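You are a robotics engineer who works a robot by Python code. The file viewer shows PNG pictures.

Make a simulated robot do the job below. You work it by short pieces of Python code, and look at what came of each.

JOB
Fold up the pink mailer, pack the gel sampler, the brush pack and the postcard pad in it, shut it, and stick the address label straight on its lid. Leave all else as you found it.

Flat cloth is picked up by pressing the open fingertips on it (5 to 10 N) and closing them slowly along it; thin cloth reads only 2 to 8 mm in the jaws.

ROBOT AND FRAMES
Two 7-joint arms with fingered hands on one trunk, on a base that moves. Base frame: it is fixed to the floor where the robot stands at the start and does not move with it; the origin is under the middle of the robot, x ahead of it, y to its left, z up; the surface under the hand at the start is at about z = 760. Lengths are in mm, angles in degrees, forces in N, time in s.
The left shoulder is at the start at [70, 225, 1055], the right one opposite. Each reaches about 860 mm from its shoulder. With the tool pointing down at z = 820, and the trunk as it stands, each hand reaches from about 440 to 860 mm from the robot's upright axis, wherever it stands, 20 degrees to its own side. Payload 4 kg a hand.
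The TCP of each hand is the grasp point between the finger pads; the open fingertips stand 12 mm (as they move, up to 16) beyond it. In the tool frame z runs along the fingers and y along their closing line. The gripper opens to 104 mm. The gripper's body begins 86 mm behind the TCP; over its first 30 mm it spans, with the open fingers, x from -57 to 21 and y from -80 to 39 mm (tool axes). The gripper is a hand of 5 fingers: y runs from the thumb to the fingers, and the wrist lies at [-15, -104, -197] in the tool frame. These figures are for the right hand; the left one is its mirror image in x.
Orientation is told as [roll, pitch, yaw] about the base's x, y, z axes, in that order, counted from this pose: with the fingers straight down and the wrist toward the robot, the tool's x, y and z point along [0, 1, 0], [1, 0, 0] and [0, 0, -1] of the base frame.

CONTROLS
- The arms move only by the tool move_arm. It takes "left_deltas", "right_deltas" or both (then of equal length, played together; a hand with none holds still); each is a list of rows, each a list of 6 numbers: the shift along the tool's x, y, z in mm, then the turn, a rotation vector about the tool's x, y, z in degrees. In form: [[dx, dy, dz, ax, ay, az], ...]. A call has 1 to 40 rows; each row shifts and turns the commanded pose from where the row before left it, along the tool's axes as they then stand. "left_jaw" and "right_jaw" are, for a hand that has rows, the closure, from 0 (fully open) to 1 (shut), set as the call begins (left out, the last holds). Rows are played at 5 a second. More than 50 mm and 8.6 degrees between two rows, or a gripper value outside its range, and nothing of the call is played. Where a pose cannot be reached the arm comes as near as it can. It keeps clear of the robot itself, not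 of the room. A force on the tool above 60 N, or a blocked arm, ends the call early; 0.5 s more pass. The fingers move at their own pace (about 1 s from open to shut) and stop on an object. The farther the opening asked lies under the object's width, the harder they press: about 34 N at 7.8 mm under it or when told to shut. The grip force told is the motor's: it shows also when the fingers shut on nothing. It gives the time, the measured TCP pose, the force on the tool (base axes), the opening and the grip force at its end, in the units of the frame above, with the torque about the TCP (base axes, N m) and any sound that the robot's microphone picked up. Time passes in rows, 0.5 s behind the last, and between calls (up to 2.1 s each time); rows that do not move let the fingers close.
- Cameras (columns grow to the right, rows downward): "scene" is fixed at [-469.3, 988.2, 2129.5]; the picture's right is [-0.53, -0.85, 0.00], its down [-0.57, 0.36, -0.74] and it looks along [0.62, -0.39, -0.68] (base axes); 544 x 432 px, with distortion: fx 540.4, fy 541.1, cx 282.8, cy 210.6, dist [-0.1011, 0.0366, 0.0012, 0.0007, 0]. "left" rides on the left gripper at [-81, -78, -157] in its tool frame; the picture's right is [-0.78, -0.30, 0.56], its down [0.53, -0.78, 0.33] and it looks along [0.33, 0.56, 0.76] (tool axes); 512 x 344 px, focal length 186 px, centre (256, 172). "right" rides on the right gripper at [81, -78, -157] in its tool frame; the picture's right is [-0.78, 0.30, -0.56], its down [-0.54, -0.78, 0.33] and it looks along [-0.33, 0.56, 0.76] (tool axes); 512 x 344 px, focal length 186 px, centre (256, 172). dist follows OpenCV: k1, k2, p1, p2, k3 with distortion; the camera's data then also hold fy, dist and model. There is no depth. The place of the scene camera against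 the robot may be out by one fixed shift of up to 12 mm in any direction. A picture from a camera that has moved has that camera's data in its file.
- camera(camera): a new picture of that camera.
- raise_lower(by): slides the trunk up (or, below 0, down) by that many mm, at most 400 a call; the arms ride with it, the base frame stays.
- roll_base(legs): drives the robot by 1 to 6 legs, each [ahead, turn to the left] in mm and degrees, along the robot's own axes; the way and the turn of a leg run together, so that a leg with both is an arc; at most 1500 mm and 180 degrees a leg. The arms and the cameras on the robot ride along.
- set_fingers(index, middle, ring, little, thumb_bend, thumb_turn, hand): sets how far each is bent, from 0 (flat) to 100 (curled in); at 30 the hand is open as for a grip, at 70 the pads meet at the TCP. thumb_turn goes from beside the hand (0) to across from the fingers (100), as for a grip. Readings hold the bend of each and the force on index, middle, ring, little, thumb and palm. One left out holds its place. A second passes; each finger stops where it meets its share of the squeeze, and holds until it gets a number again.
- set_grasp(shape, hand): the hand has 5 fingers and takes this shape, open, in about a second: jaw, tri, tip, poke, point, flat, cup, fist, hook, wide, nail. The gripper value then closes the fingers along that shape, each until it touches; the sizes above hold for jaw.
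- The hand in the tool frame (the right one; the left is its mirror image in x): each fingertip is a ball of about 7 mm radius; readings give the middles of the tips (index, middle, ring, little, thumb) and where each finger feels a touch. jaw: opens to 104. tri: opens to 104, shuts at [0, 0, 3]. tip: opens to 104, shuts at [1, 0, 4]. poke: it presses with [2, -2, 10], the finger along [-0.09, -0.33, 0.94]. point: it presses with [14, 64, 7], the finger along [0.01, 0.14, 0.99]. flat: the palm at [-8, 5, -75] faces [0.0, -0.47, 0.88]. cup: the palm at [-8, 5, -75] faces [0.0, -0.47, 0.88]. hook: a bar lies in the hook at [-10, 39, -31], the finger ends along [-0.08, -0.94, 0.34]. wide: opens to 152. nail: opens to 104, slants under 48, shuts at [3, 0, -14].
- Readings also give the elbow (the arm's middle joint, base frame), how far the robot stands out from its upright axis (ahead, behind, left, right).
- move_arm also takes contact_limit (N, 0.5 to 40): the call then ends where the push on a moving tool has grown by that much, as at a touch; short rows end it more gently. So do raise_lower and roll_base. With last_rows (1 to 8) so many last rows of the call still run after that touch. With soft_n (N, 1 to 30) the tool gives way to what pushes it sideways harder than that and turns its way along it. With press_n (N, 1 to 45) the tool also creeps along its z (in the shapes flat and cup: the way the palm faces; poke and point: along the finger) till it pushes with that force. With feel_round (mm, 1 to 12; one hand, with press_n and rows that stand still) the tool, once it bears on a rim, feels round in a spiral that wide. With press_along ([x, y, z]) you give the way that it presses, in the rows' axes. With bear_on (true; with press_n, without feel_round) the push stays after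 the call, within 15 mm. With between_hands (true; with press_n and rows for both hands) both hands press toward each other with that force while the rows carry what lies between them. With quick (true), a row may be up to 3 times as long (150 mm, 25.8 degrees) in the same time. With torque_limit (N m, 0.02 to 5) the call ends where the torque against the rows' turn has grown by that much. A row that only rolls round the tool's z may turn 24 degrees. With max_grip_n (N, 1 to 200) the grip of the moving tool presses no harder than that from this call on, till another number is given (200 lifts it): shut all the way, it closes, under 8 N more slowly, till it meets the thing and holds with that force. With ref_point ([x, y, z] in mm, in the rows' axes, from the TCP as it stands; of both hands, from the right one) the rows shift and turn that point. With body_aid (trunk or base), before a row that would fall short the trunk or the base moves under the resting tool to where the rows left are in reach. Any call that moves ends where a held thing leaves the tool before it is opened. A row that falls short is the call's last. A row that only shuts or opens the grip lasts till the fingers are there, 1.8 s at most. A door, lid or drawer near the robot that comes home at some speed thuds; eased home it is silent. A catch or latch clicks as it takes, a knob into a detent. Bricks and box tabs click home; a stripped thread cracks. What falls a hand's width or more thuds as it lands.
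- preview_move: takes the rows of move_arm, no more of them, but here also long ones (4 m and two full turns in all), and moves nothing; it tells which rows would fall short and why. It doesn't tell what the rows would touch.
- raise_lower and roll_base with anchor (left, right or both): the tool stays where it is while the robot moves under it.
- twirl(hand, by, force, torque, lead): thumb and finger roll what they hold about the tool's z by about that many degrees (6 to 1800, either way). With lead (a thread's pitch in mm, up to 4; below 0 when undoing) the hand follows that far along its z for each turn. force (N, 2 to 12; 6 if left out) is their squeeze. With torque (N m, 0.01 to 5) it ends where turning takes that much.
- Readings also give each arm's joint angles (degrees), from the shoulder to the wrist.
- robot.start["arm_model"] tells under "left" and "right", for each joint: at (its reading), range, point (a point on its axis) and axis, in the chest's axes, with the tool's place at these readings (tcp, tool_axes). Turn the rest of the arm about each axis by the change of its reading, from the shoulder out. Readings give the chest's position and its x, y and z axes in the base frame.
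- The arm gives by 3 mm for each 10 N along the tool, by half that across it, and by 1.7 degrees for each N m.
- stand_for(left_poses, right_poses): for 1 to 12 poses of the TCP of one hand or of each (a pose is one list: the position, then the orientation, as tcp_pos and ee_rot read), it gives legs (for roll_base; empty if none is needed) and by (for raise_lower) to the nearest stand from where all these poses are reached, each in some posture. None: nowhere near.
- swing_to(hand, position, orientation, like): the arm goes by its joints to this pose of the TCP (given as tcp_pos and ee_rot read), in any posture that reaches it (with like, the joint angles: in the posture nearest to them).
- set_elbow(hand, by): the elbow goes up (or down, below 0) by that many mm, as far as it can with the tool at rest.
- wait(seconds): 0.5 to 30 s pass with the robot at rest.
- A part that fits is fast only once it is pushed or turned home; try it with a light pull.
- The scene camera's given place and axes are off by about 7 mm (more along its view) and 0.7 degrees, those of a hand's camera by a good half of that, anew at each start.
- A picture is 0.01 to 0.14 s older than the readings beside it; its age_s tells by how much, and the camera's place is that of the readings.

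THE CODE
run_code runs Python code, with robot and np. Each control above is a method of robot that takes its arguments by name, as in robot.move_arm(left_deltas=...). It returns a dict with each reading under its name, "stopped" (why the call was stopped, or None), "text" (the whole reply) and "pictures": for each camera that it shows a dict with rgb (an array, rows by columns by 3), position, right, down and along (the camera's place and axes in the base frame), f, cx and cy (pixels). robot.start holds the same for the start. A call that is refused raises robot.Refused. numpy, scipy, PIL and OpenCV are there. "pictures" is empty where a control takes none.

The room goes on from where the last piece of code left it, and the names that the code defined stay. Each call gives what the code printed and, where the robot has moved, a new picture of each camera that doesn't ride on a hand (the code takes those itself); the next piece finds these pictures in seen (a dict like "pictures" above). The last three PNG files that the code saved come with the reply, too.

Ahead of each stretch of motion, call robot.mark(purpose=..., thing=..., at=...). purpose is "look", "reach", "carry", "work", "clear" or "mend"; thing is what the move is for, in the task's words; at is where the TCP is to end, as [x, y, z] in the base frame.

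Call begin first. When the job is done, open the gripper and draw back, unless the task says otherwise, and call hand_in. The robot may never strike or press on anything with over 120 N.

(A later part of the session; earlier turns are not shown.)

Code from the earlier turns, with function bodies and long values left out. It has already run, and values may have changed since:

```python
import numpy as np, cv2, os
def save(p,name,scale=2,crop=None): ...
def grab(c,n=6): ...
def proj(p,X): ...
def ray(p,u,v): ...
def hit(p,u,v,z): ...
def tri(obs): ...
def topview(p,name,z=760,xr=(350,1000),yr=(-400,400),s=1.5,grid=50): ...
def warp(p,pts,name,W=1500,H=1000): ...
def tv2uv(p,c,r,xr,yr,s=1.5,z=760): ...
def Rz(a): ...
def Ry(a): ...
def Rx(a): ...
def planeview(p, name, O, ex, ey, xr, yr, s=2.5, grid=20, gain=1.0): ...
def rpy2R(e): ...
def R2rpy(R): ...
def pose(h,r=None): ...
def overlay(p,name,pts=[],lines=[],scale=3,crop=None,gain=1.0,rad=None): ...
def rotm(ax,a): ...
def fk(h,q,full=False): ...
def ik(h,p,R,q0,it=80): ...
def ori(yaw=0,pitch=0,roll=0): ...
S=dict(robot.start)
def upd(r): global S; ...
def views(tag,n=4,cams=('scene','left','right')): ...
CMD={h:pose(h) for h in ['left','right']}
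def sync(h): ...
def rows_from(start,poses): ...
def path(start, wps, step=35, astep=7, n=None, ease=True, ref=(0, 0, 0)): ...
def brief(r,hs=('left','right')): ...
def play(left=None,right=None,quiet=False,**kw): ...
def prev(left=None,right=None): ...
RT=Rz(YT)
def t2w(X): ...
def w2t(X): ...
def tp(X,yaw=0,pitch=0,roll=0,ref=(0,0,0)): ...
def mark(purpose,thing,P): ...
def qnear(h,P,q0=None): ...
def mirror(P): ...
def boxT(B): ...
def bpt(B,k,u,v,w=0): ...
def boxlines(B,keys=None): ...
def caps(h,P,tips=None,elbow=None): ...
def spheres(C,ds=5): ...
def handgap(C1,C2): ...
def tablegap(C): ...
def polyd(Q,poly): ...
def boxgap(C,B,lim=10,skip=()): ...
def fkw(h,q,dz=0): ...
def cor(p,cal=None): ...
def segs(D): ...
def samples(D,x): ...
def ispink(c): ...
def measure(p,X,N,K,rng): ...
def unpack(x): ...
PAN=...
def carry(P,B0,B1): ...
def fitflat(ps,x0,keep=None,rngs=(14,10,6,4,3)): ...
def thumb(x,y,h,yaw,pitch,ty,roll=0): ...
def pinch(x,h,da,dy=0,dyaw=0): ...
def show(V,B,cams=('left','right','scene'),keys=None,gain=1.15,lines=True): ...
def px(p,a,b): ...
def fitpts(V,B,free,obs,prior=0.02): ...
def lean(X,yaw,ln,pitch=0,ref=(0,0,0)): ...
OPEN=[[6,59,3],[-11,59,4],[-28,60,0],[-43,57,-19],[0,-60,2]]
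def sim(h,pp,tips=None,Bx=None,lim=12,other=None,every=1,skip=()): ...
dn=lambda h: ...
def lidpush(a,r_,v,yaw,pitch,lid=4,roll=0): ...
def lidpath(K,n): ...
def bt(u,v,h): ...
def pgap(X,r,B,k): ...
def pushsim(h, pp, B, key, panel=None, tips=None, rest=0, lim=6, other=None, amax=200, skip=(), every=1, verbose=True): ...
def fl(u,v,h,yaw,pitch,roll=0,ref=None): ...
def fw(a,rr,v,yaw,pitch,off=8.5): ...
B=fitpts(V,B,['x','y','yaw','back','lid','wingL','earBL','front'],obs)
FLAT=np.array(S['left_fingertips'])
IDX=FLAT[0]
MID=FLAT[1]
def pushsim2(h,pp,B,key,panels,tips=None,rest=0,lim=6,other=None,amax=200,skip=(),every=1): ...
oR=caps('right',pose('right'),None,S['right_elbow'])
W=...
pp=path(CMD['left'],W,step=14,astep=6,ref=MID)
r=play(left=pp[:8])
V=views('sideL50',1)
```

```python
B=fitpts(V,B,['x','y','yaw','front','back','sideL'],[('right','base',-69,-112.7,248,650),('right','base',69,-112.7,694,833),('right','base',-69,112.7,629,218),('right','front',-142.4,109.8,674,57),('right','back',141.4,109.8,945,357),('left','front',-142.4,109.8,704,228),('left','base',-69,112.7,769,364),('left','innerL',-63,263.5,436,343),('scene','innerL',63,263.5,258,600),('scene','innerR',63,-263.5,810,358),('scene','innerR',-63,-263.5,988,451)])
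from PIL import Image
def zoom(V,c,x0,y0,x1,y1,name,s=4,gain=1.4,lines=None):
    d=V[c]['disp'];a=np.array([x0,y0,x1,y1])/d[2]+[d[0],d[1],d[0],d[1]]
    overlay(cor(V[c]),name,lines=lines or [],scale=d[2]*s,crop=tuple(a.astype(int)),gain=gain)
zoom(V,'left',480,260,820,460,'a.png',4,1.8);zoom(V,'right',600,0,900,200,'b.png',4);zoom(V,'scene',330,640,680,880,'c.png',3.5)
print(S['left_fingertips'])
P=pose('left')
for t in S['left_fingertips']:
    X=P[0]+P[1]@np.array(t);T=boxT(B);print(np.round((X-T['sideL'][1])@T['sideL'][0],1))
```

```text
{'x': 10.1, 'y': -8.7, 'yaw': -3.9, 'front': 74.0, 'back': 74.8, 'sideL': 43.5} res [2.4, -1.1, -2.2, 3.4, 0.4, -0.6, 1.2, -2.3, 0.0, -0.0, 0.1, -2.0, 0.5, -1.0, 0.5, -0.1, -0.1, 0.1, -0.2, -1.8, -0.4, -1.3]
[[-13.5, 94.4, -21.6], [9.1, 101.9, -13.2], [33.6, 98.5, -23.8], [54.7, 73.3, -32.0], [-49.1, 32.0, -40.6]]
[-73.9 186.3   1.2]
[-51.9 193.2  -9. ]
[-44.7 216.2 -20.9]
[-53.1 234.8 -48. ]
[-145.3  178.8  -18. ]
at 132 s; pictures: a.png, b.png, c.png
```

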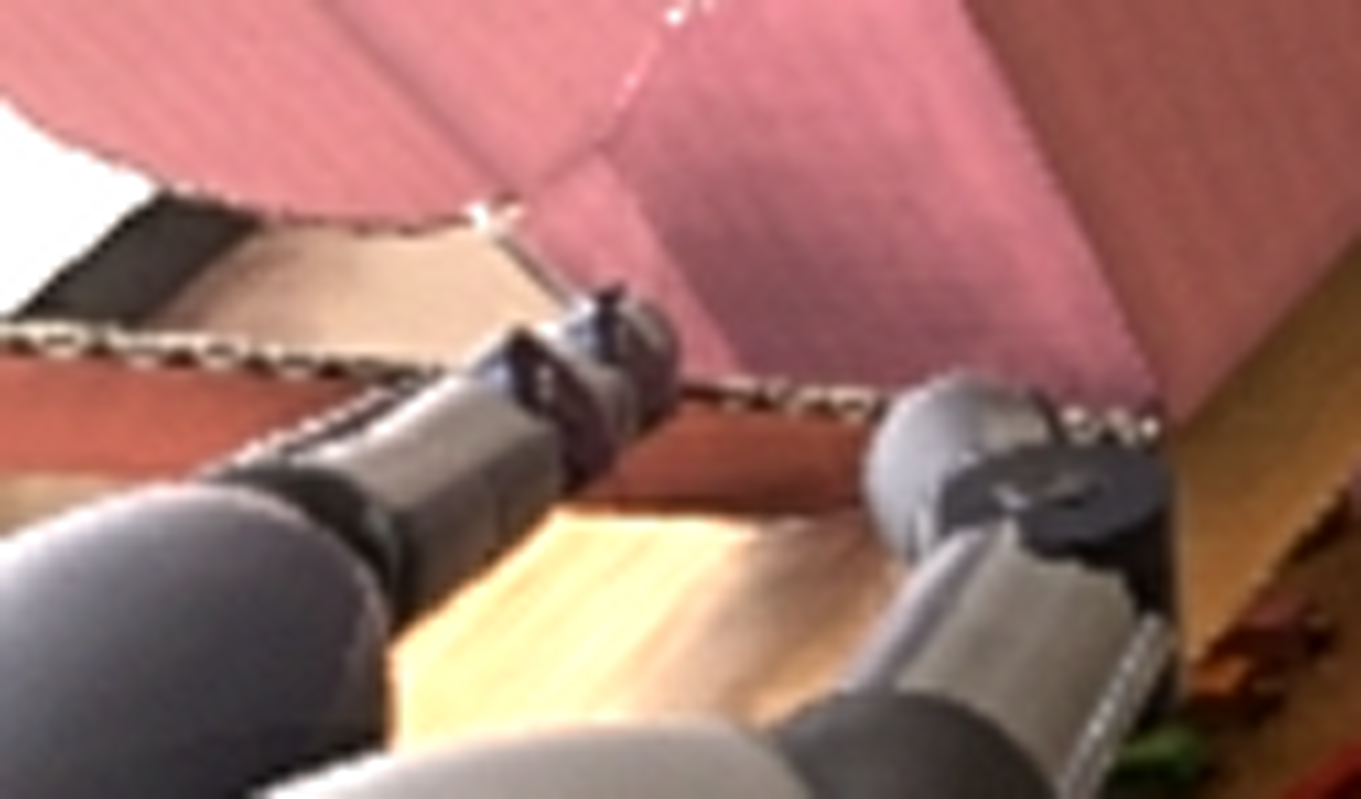

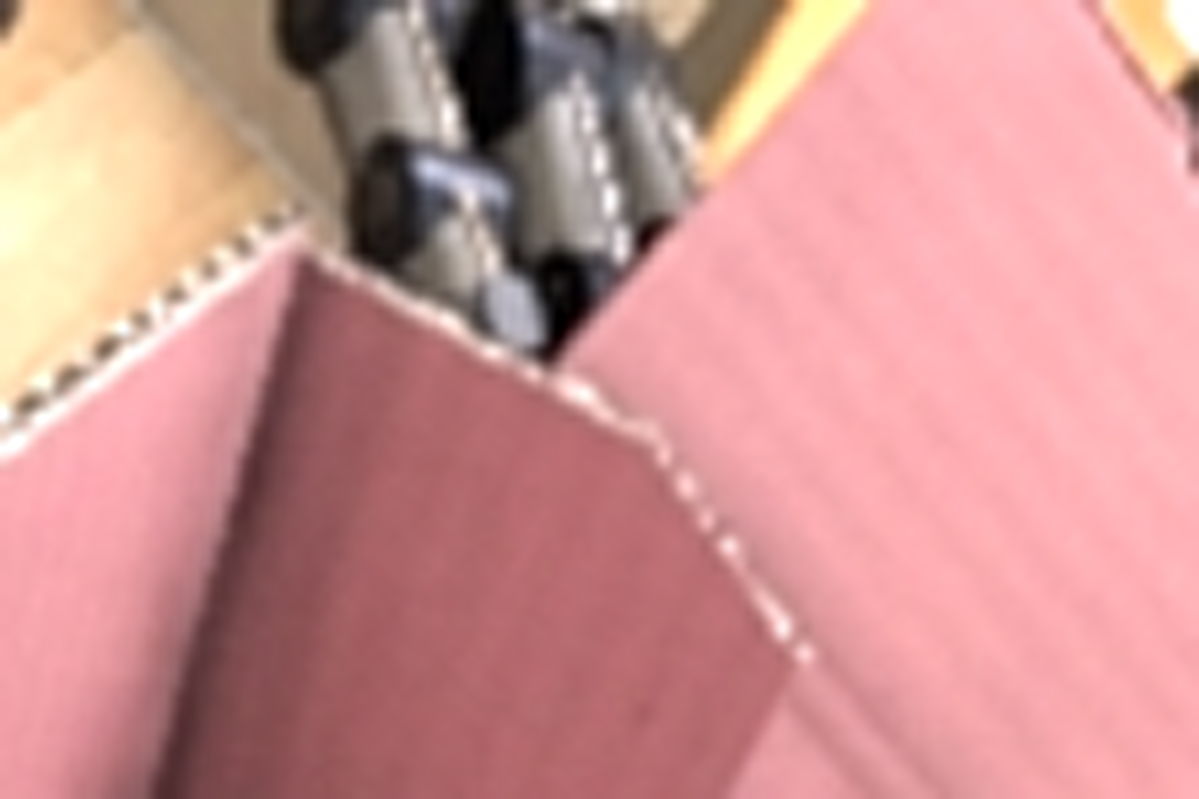

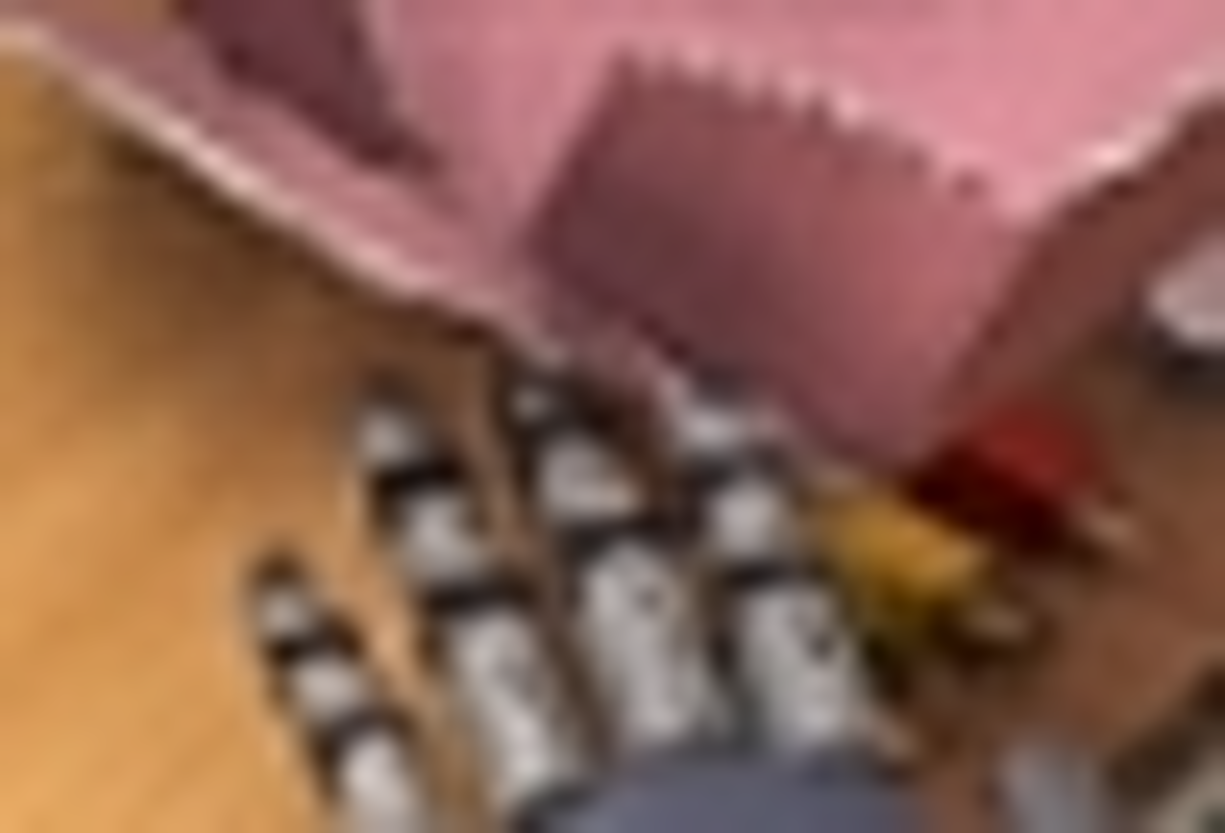

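```python
def fb(u,v,h,yaw,pitch,bank=0,ref=(0,0,0)):
    R=RT@Rz(yaw+B['yaw'])@Rx(bank)@ori(0,pitch,0);return t2w(bt(u,v,h))-R@np.array(ref,float),R
def w2b(X):
    t=w2t(X);return np.r_[(Rz(-B['yaw'])@[t[0]-B['x'],t[1]-B['y'],0])[:2],t[2]]
P=CMD['left'];print(w2b(P[0]+P[1]@MID), R2rpy(RT.T@P[1]) if True else '')
W=[fb(-52,182,52,-50,-34,8,MID),fb(-50,180,60,-62,-34,12,MID),fb(-34,172,86,-72,-34,10,MID),fb(-18,149,118,-80,-34,4,MID),fb(-8,123,132,-86,-34,0,MID)]
pp=path(CMD['left'],W,step=14,astep=6,ref=MID)
for P in pp:
    T=boxT(dict(B,sideL=43.5))['sideL'];print(np.round((P[0]+P[1]@IDX-T[1])@T[0]),np.round((P[0]+P[1]@MID-T[1])@T[0]))
out=pushsim2('left',pp,B,'sideL',['sideL','spineL','innerL'],FLAT,other=oR)
r=prev(left=pp)
```

```text
[-49.91827915 180.81144541  55.39154157] [ 3.18055468e-15 -3.40000000e+01 -3.93082498e+01]
[-71. 191.  -3.] [-50. 198.  -9.]
[-73. 191.  -5.] [-51. 198. -11.]
[-74. 191.  -8.] [-52. 197. -11.]
[-74. 192. -10.] [-52. 197. -11.]
[-74. 194. -10.] [-51. 199.  -9.]
[-73. 197.  -8.] [-50. 201.  -5.]
[-70. 201.  -3.] [-48. 204.   0.]
[-64. 207.   4.] [-42. 208.   9.]
[-58. 213.  13.] [-35. 213.  18.]
[-53. 217.  23.] [-30. 216.  28.]
[-48. 220.  34.] [-25. 218.  40.]
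[-43. 222.  46.] [-21. 219.  52.]
[-39. 223.  57.] [-17. 218.  63.]
[-34. 221.  68.] [-13. 216.  74.]
[-31. 218.  77.] [ -9. 212.  83.]
[-29. 216.  81.] [ -8. 210.  87.]
0 sideL 47 f0 sideL [-71 190] d0 | [-25  48  -8 116 101 -18 -68] e0 tab 43 f3  hands 169.6 f0 f0p
1 sideL 45 f0 sideL [-73 190] d0 | [-24  45  -5 113 104 -26 -75] e0 tab 43.1 f3  hands 171.4 f1 f0
2 sideL 42 f0 sideL [-74 191] d0 | [-21  43  -2 110 106 -34 -81] e0 tab 44.5 f3  hands 171.7 f1 f0
3 sideL 42 f1 innerL [-52 198] d1 | [-18  41  -1 107 107 -42 -85] e0 tab 44.3 f0  hands 171.8 f1 f0
4 sideL 43 f1 innerL [-51 199] d0 | [-14  40   0 103 107 -49 -89] e0 tab 45.8 f0  hands 171.5 f1 f0
5 sideL 46 f1 innerL [-50 200] d1 | [ -9  39   0  99 108 -56 -92] e0 tab 49.2 f0  hands 170.4 f1 f0p
6 sideL 49 f1 innerL [-48 203] d0 | [ -5  39  -1  97 108 -62 -92] e0 tab 51.6 thenar  hands 168.4 f1 f0p
7 sideL 54 f1 innerL [-42 208] d1 | [ -1  39  -2  94 107 -67 -91] e0 tab 49 thenar  hands 164.6 f1 f1p
8 sideL 59 f1 innerL [-35 214] d1 | [  4  38  -3  91 108 -71 -91] e0 tab 50.1 thenar  hands 160.7 f1 f1p
9 sideL 64 f1 innerL [-30 219] d2 | [  8  38  -5  89 108 -74 -89] e0 tab 55.9 thenar  hands 156.9 f1 f1p
10 sideL 69 f1 innerL [-25 225] d2 | [ 12  38  -7  88 108 -77 -86] e0 tab 64.4 thenar  hands 152.4 f1 f1p
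11 sideL 74 f1 innerL [-21 231] d1 | [ 15  38  -9  86 108 -79 -84] e0 tab 73.4 thenar  hands 147.3 f1 f1p
12 sideL 78 f1 innerL [-17 235] d0 | [ 19  37 -12  84 109 -81 -83] e0 tab 81.3 thenar  hands 141.9 f1 f1p
13 sideL 83 f1 innerL [-13 239] d0 | [ 23  36 -15  82 109 -83 -82] e0 tab 88.1 thenar  hands 135.3 f1 f1p
14 sideL 87 f1 innerL [ -9 242] d0 | [ 26  36 -17  80 109 -85 -81] e0 tab 92.7 thenar  hands 129.3 f1 f1p
15 sideL 90 f1 innerL [ -8 243] d2 | [ 27  36 -18  79 110 -85 -80] e0 tab 94.7 thenar  hands 126.2 f1 f1p
preview 16 rows: every row is in reach
left fingertips at the last pose, as now bent (base frame): [[605.0, 48.0, 892.0], [630.0, 44.0, 888.0], [650.0, 60.0, 895.0], [662.0, 90.0, 888.0], [552.0, 96.0, 873.0]]
at 132 s; pictures: scene
```

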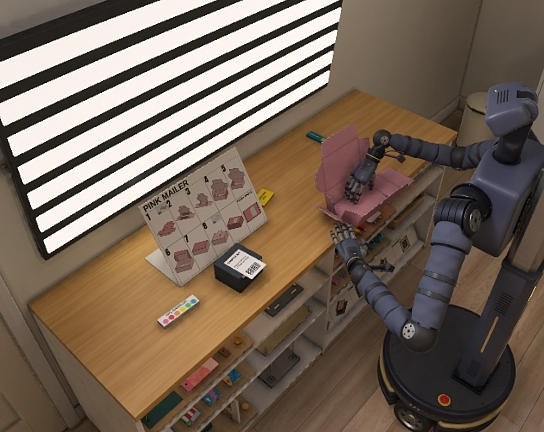

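```python
W=[fb(-53,182,52,-52,-34,14,MID),fb(-51,179,60,-65,-34,19,MID),fb(-34,171,86,-74,-34,14,MID),fb(-18,149,118,-81,-34,5,MID),fb(-8,124,130,-86,-34,0,MID)]
pp=path(CMD['left'],W,step=14,astep=6.5,ref=MID)
out=pushsim2('left',pp,B,'sideL',['sideL','spineL','innerL'],FLAT,other=oR,every=2)
mark('work','pink mailer: left side wall up',pp[-1])
r=play(left=pp)
V=views('sideL90',1);B['sideL']=89;show(V,B)
```

```text
0 sideL 48 f0 sideL [-71 190] d1 | [-25  48  -8 116 101 -17 -68] e0 tab 43.5 f3  hands 169.6 f0 f0p
2 sideL 42 f0 sideL [-74 190] d0 | [-22  42  -2 110 105 -33 -83] e0 tab 44.4 f0  hands 172 f1 f0
4 sideL 42 f1 innerL [-53 198] d0 | [-15  39   1 104 106 -47 -94] e0 tab 42.7 f0  hands 172 f1 f0
6 sideL 48 f1 innerL [-51 201] d1 | [  -6   38    1   96  107  -62 -100] e0 tab 46.3 thenar  hands 169.1 f1 f0p
8 sideL 58 f1 innerL [-38 211] d1 | [  4  38  -3  91 107 -71 -96] e0 tab 44.6 thenar  hands 161.2 f1 f1p
10 sideL 68 f1 innerL [-27 223] d2 | [ 12  38  -7  87 108 -77 -90] e0 tab 60.3 thenar  hands 153.2 f1 f1p
12 sideL 78 f1 innerL [-17 234] d2 | [ 19  37 -12  83 109 -82 -85] e0 tab 79.3 thenar  hands 143 f1 f1p
14 sideL 87 f1 innerL [-10 240] d1 | [ 26  36 -17  80 109 -85 -81] e0 tab 90.9 thenar  hands 129.4 f1 f1p
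15 sideL 89 f1 innerL [ -8 241] d1 | [ 27  36 -18  79 110 -85 -81] e0 tab 92.7 thenar  hands 125.8 f1 f1p
t 135.7 stopped None
  left tcp [597.7 117.5 819.1] T [  1.4 191.6  58.8] err [ 0.3 -0.2  1.1] 0.4 F [ 0.   0.7 -0.2] w 60.0 ff [0.0, 0.8, 0.0, 0.0, 0.0, 0.1] q [29, 40, -26, 79, 115, -80, -82]
  right tcp [ 695.5 -104.2  773.5] T [ 29.3 -49.1  13.2] err [ 2.7  3.1 -5.8] 2.0 F [ 2.8  1.2 29.3] w 92.8 ff [0.0, 15.3, 0.0, 0.1, 14.3, 0.1] q [40, 22, -41, 85, 70, -79, -51]
   left_touch [None, [4.9, 110.8, -14.9], None, None, None]
   right_still pressing with 30
   right_touch [None, [-7.1, 54.3, 10.9], None, None, [3.1, -59.0, 8.4]]
   left joints allow a turn about the tool's z of [110.0, -220.0]
at 136 s; pictures: scene, a.png, b.png, c.png
```

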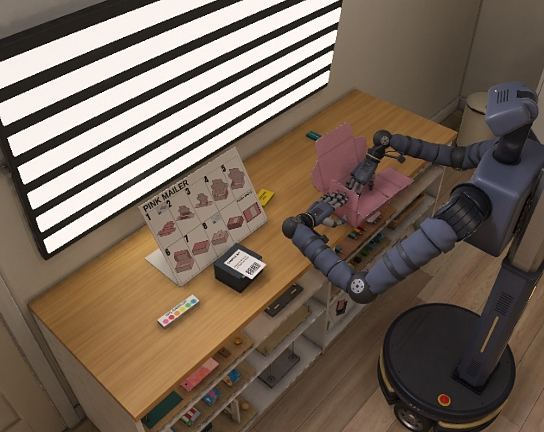

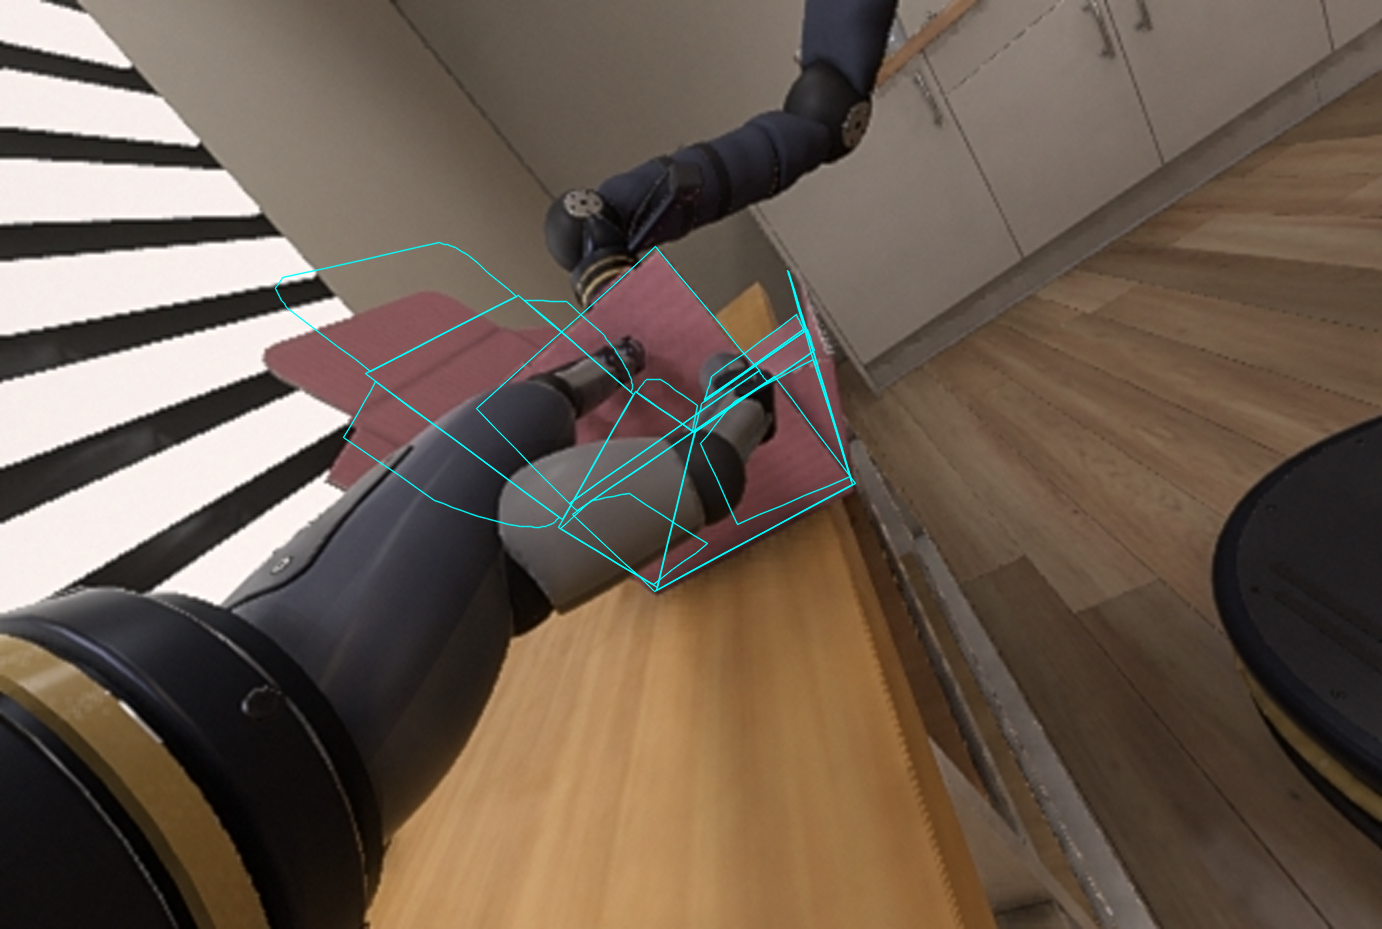

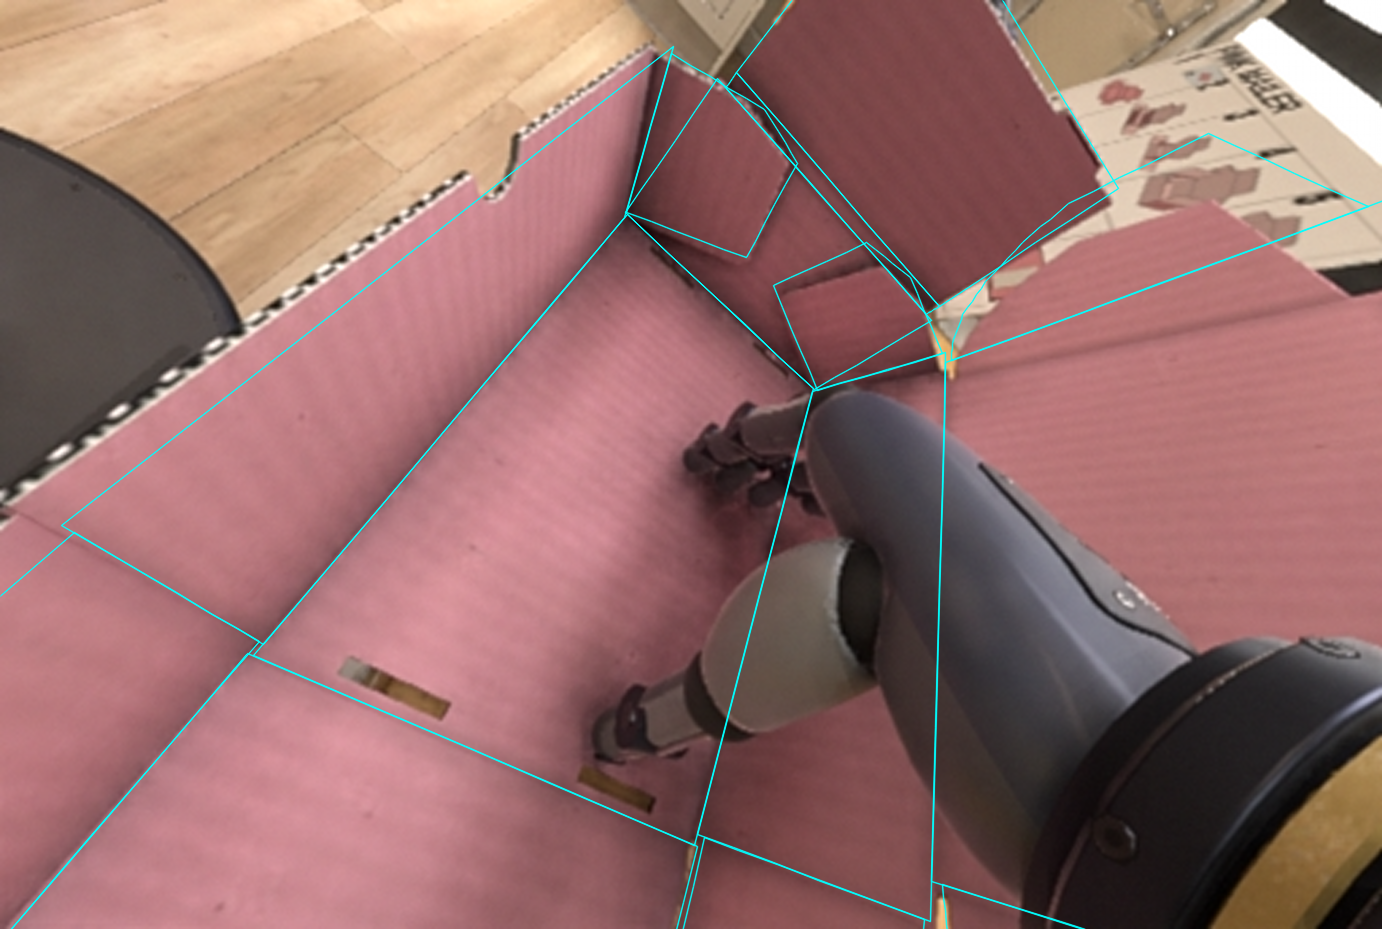

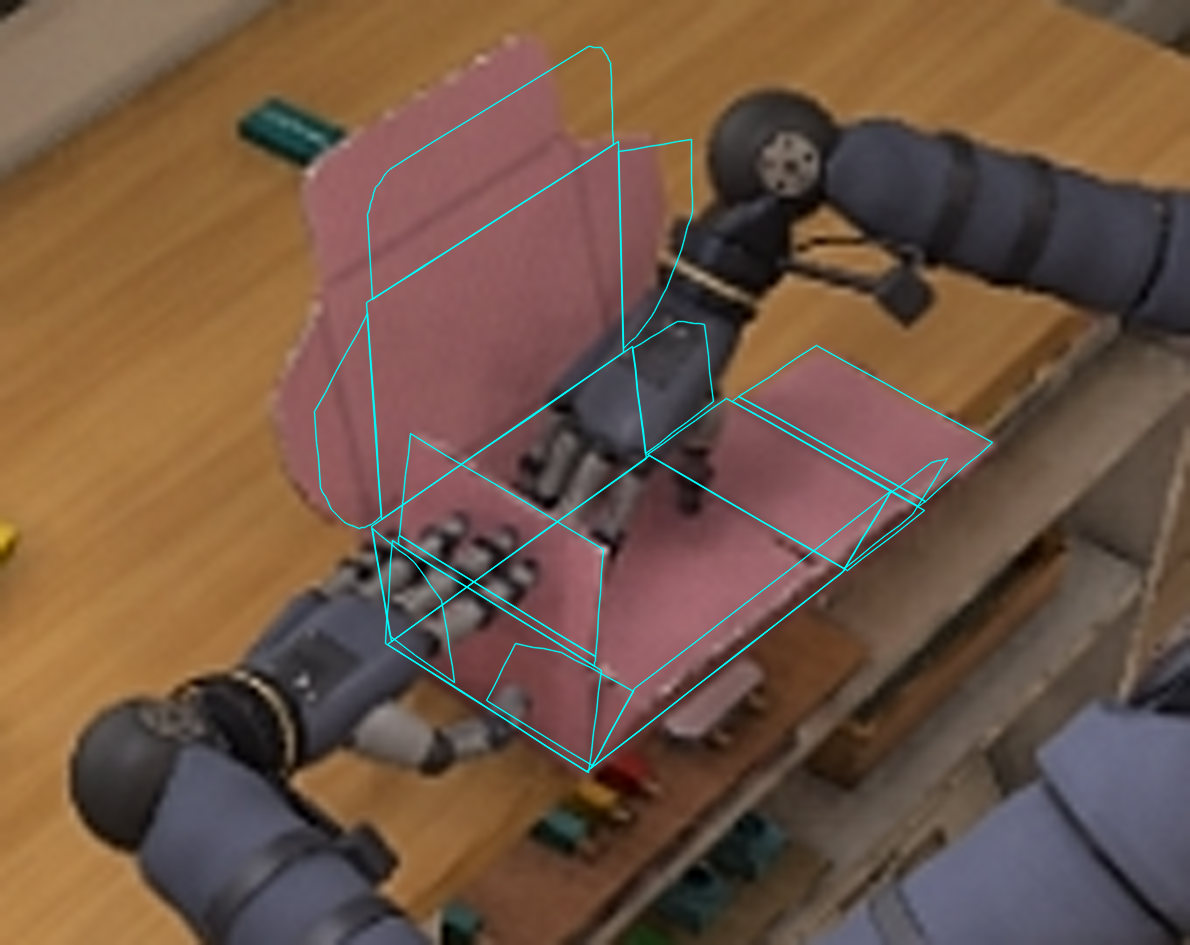

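```python
B=fitpts(V,B,['x','y','yaw','front','back','sideL','rollL','lid'],[('right','base',-69,-112.7,246,655),('right','base',69,-112.7,696,840),('right','base',-69,112.7,627,215),('right','base',69,112.7,815,390),('right','front',-142.4,109.8,656,45),('right','back',141.4,109.8,946,372),('right','innerL',63,263.5,1112,203),('left','base',-69,112.7,853,484),('left','base',69,112.7,656,591),('left','innerL',-63,263.5,655,247),('scene','innerL',63,263.5,412,434),('scene','innerL',-63,263.5,604,550),('scene','innerR',63,-263.5,816,346),('scene','innerR',-63,-263.5,990,442),('scene','lid',275.5,-102,562,135),('scene','lid',275.5,102,324,285)])
B['earBL']=B['earFL']=90
oR=caps('right',pose('right'),None,S['right_elbow'])
for n,a,b,r_ in oR[:10]: print(n,np.round(w2b(a)),np.round(w2b(b)),r_)
for sd in (80,85,90,95,100):
    print(sd,[ (be,boxgap(oR,dict(B,sideL=sd,rollL=be),30,skip=[k for k in PAN if k!='innerL']).split(' ')[0]) for be in (60,75,90,105,120)])
show(V,B)
```

```text
{'x': 10.0, 'y': -8.9, 'yaw': -4.1, 'front': 68.8, 'back': 65.4, 'sideL': 80.3, 'rollL': 21.4, 'lid': 5.9} res [1.9, -0.0, -1.1, 2.2, 0.0, -0.0, -0.7, -0.5, 0.5, -2.7, 1.8, -0.1, 0.3, -1.2, -0.4, 0.0, -0.2, -0.5, 1.9, 1.2, 0.6, -0.3, 0.6, -0.3, 0.2, -0.0, 0.5, 0.1, 1.0, -0.8, -1.0, 0.5]
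f0p [ 11. -18.  85.] [12.  6. 51.] 9.5
f0 [12.  6. 51.] [14. 14. 10.] 7.2
f1p [ 29. -16.  86.] [29. 11. 52.] 9.5
f1 [29. 11. 52.] [31. 15. 10.] 7.2
f2p [ 46. -17.  87.] [46.  9. 55.] 9.5
f2 [46.  9. 55.] [46. 16. 14.] 7.2
f3p [ 61. -21.  94.] [61.  4. 67.] 9.5
f3 [61.  4. 67.] [62. 16. 32.] 7.2
thenar [ 18. -73.  88.] [ 20. -78.  74.] 19
thumb [ 21. -83.  59.] [ 24. -92.   9.] 7.2
80 [(60, ''), (75, ''), (90, ''), (105, ''), (120, '')]
85 [(60, ''), (75, ''), (90, ''), (105, 'innerL/f1p:26.5'), (120, 'innerL/f1p:27.9')]
90 [(60, ''), (75, ''), (90, 'innerL/f3p:25.5'), (105, 'innerL/f1p:19.1'), (120, 'innerL/f3:23.4')]
95 [(60, ''), (75, 'innerL/f3p:27.9'), (90, 'innerL/f3p:17'), (105, 'innerL/f1p:12.8'), (120, 'innerL/f3:18.3')]
100 [(60, ''), (75, 'innerL/f3p:17.3'), (90, 'innerL/f2p:9.3'), (105, 'innerL/f1p:8.7'), (120, 'innerL/f3:14.8')]
at 136 s; pictures: a.png, b.png, c.png
```

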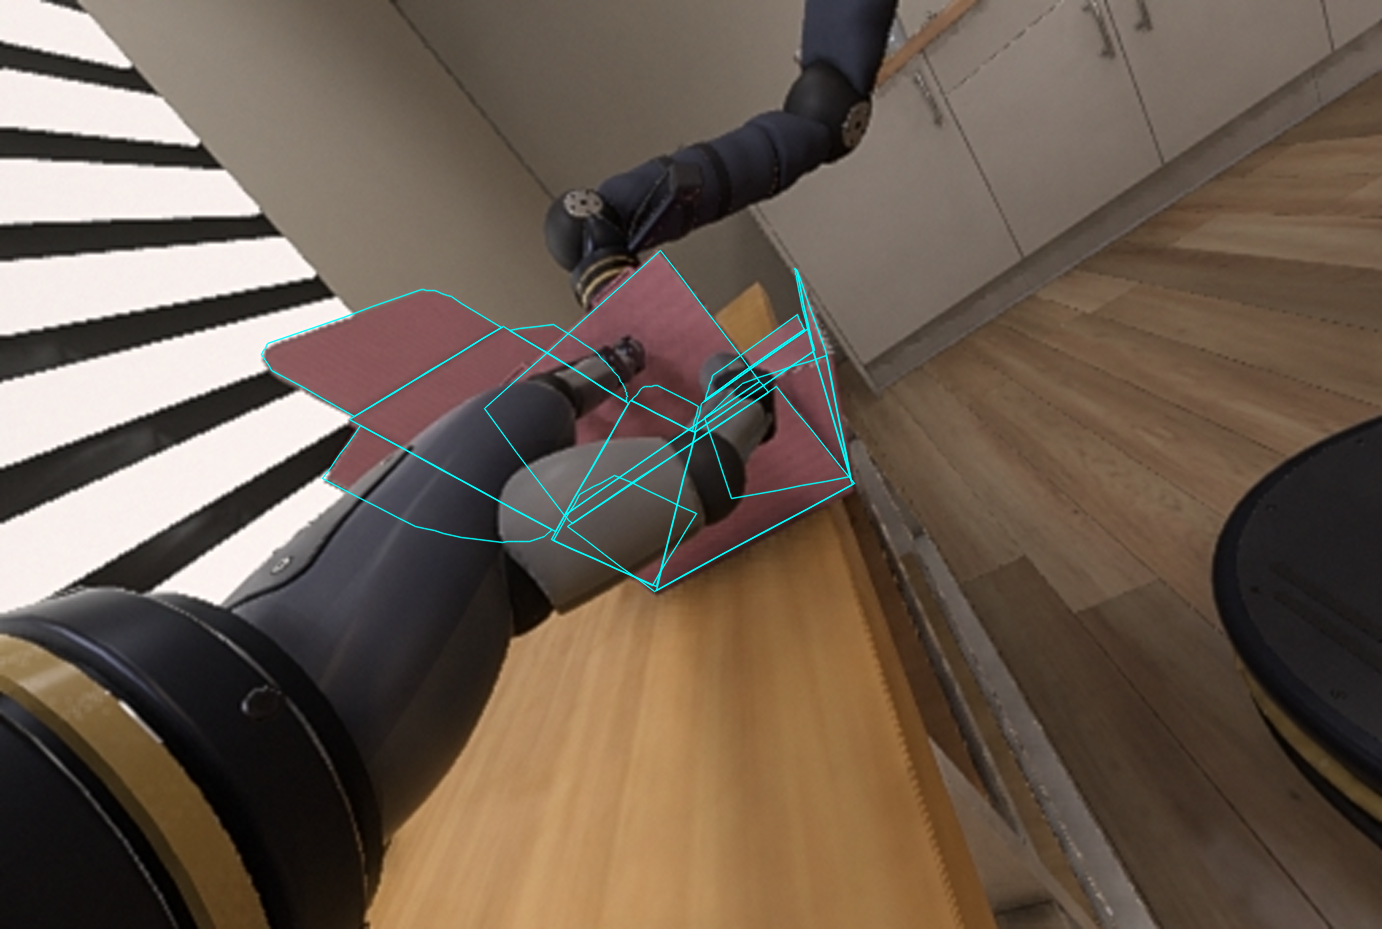

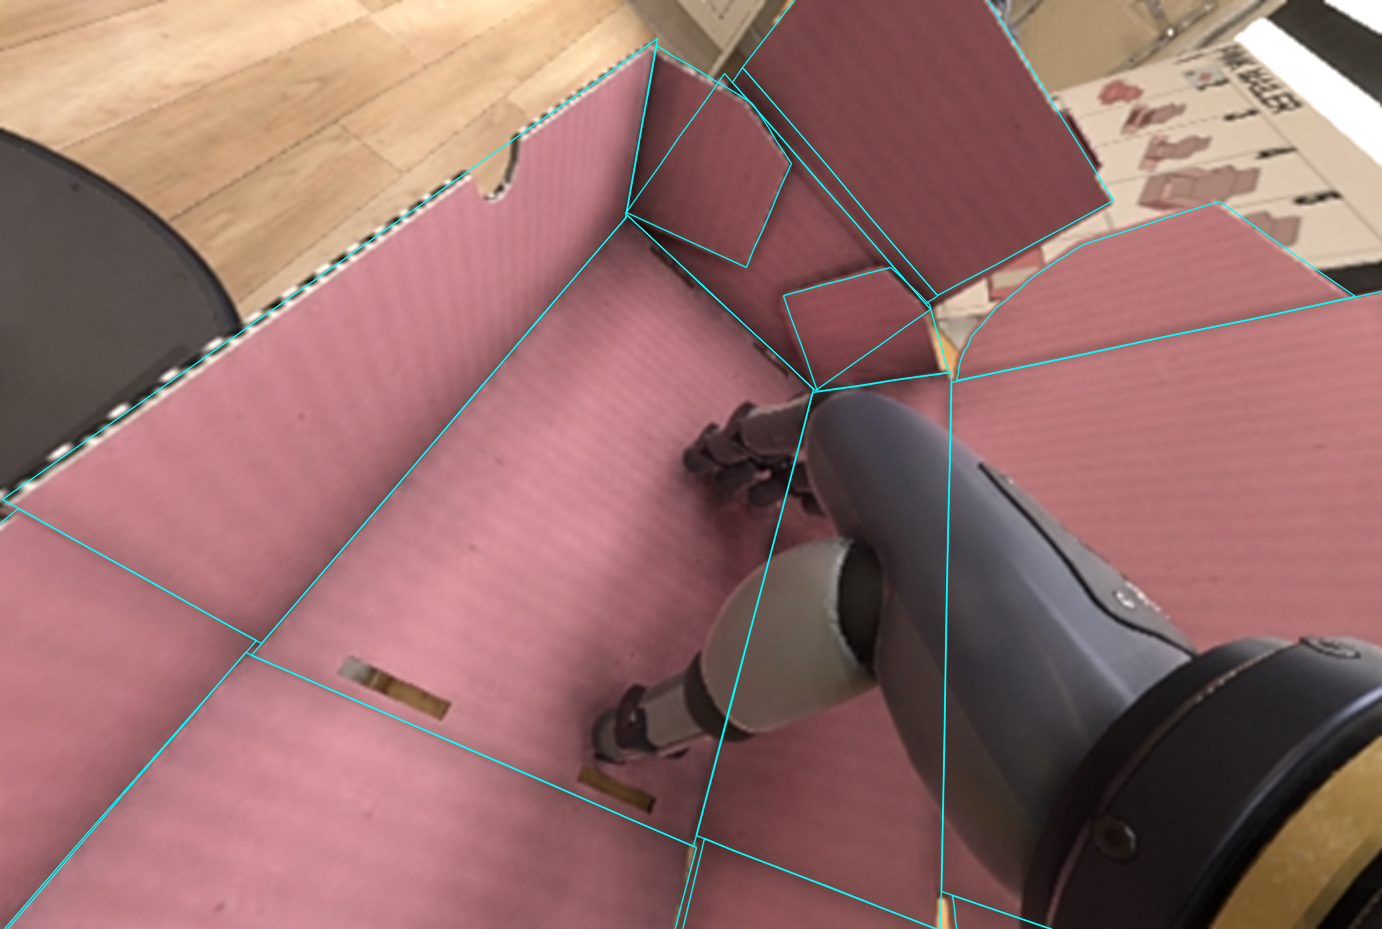

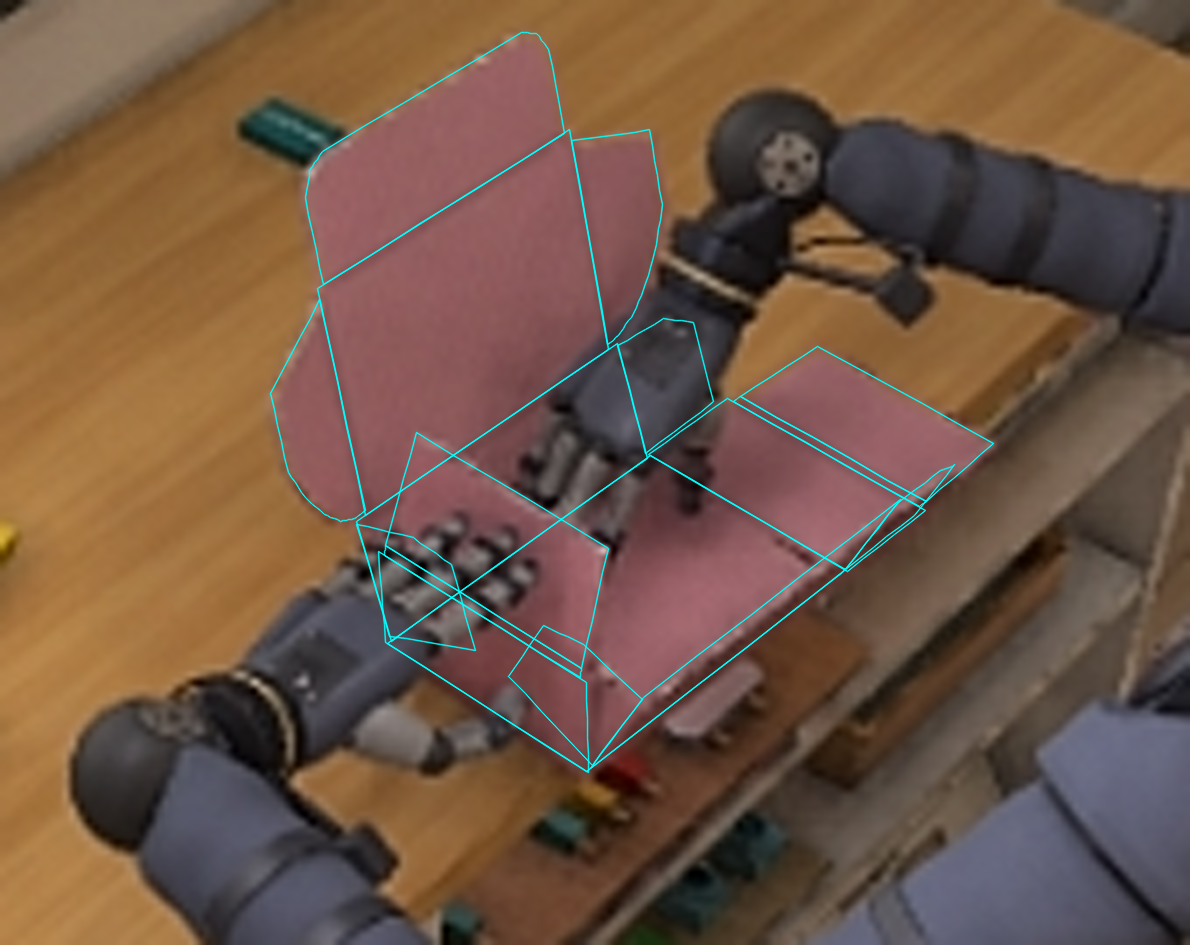

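```python
def jt(h,c):
    o=np.array(OPEN,float);s=np.array([[6,7,4],[-11,7,4],[-27,8,0],[-42,10,-12],[0,-8,3.]]);t=o+(s-o)*c
    return t*([-1,1,1] if h=='left' else 1)
def rl(w,h,p,c,u=0,hand='left'):
    sg=1 if hand=='left' else -1
    return fb(u,sg*(112.7-w),h,-sg*89,p,0,ref=jt(hand,c)[1])
c=0.25
W=[rl(-12,122,-42,c,-3),rl(14,128,-42,c),rl(36,116,-38,c),rl(52,94,-30,c),rl(56,72,-20,c)]
pp=path(CMD['left'],W,step=13,astep=5,ref=jt('left',c)[1])
out=pushsim2('left',pp,dict(B,sideL=86),'rollL',['innerL'],jt('left',c),other=oR,every=2,lim=12)
r=prev(left=pp)
```

```text
0 rollL -1 f0 innerL [-26 200] d29 | [ 29  39 -25  79 116 -81 -82] e0 tab 26.6 thumb  hands 139 f1 f1p
2 rollL -1 f0 innerL [-23 219] d16 | [ 30  37 -23  79 116 -83 -81] e0 tab 42.7 thumb  hands 132.9 f1 f1p
4 rollL 2 f1 innerL [ -4 231] d0 | [ 31  34 -22  78 117 -84 -80] e0 tab 52.9 thumb  hands 123.3 f1 f1p
6 rollL 28 f1 innerL [ -1 238] d0 | [ 31  31 -22  79 115 -83 -78] e0 tab 59.1 thumb  hands 108.6 f1 f1p
8 rollL 52 f1 innerL [  0 243] d0 | [ 31  30 -23  82 112 -81 -76] e0 tab 56.8 thumb  hands 88 f1 f1p
10 rollL 77 f1 innerL [  0 245] d0 | [ 33  30 -27  84 106 -78 -73] e0 tab 47.4 thumb  hands 64.1 f2 f1p
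12 rollL 99 f1 innerL [  0 247] d1 | [ 35  31 -33  86 100 -77 -68] e0 tab 38.6 thumb  hands 45.1 f2 f1p
14 rollL 111 f1 innerL [  0 248] d1 | [ 38  32 -37  88  97 -76 -65] e0 tab 34.6 thumb  hands 37.3 f2 f1p
preview 15 rows: every row is in reach
left fingertips at the last pose, as now bent (base frame): [[640.0, -58.0, 872.0], [663.0, -65.0, 871.0], [684.0, -51.0, 876.0], [698.0, -20.0, 875.0], [587.0, -6.0, 869.0]]
at 136 s; pictures: scene
```

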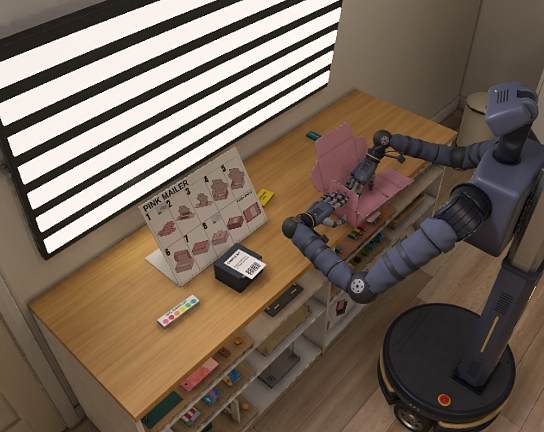

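```python
mark('work','pink mailer: roll left inner wall in',pp[-1])
r=upd(robot.set_grasp(shape='jaw',hand='left'));brief(r,('left',))
r=play(left=pp,left_jaw=c,contact_limit=None) if False else play(left=pp,left_jaw=c)
V=views('rollL110',1);B.update(sideL=86,rollL=110,earBL=86,earFL=86);show(V,B)
```

```text
t 136.6 stopped None
  left tcp [597.9 117.3 819.2] T [  1.6 191.4  58.9] err [ 0.5 -0.5  1.2] 0.3 F [0.3 0.4 0.2] w 100.0 ff [0.1, 0.7, 0.1, 0.0, 0.1, 0.0] q [29, 40, -26, 79, 115, -80, -82]
   left_touch [None, [7.1, 69.7, 5.0], None, None, None]
   right_still pressing with 30
   right_touch [None, [-6.9, 54.8, 12.3], None, None, [3.0, -59.7, 9.3]]
t 140.3 stopped None
  left tcp [630.8  25.  835.5] T [ 5.7 93.5 75.2] err [ 0.3  0.7 15.2] 2.4 F [-1.   9.8 23.1] w 76.3 ff [1.6, 22.0, 0.0, 0.0, 0.1, 0.1] q [39, 34, -38, 88, 100, -74, -65]
  right tcp [ 694.8 -104.5  773.7] T [ 28.5 -49.1  13.4] err [ 1.9  3.  -5.6] 2.0 F [ 4.5 -0.3 29. ] w 92.0 ff [0.0, 16.1, 0.0, 0.0, 12.9, 0.0] q [40, 22, -41, 85, 70, -79, -52]
   left_touch [[-5.7, 44.8, 9.4], [7.2, 46.4, 10.6], None, None, None]
   right_still pressing with 30
   right_touch [None, [-6.5, 55.8, 11.1], None, None, [2.6, -59.8, 9.3]]
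   left joints allow a turn about the tool's z of [130.0, -140.0]
at 140 s; pictures: scene, a.png, b.png, c.png
```

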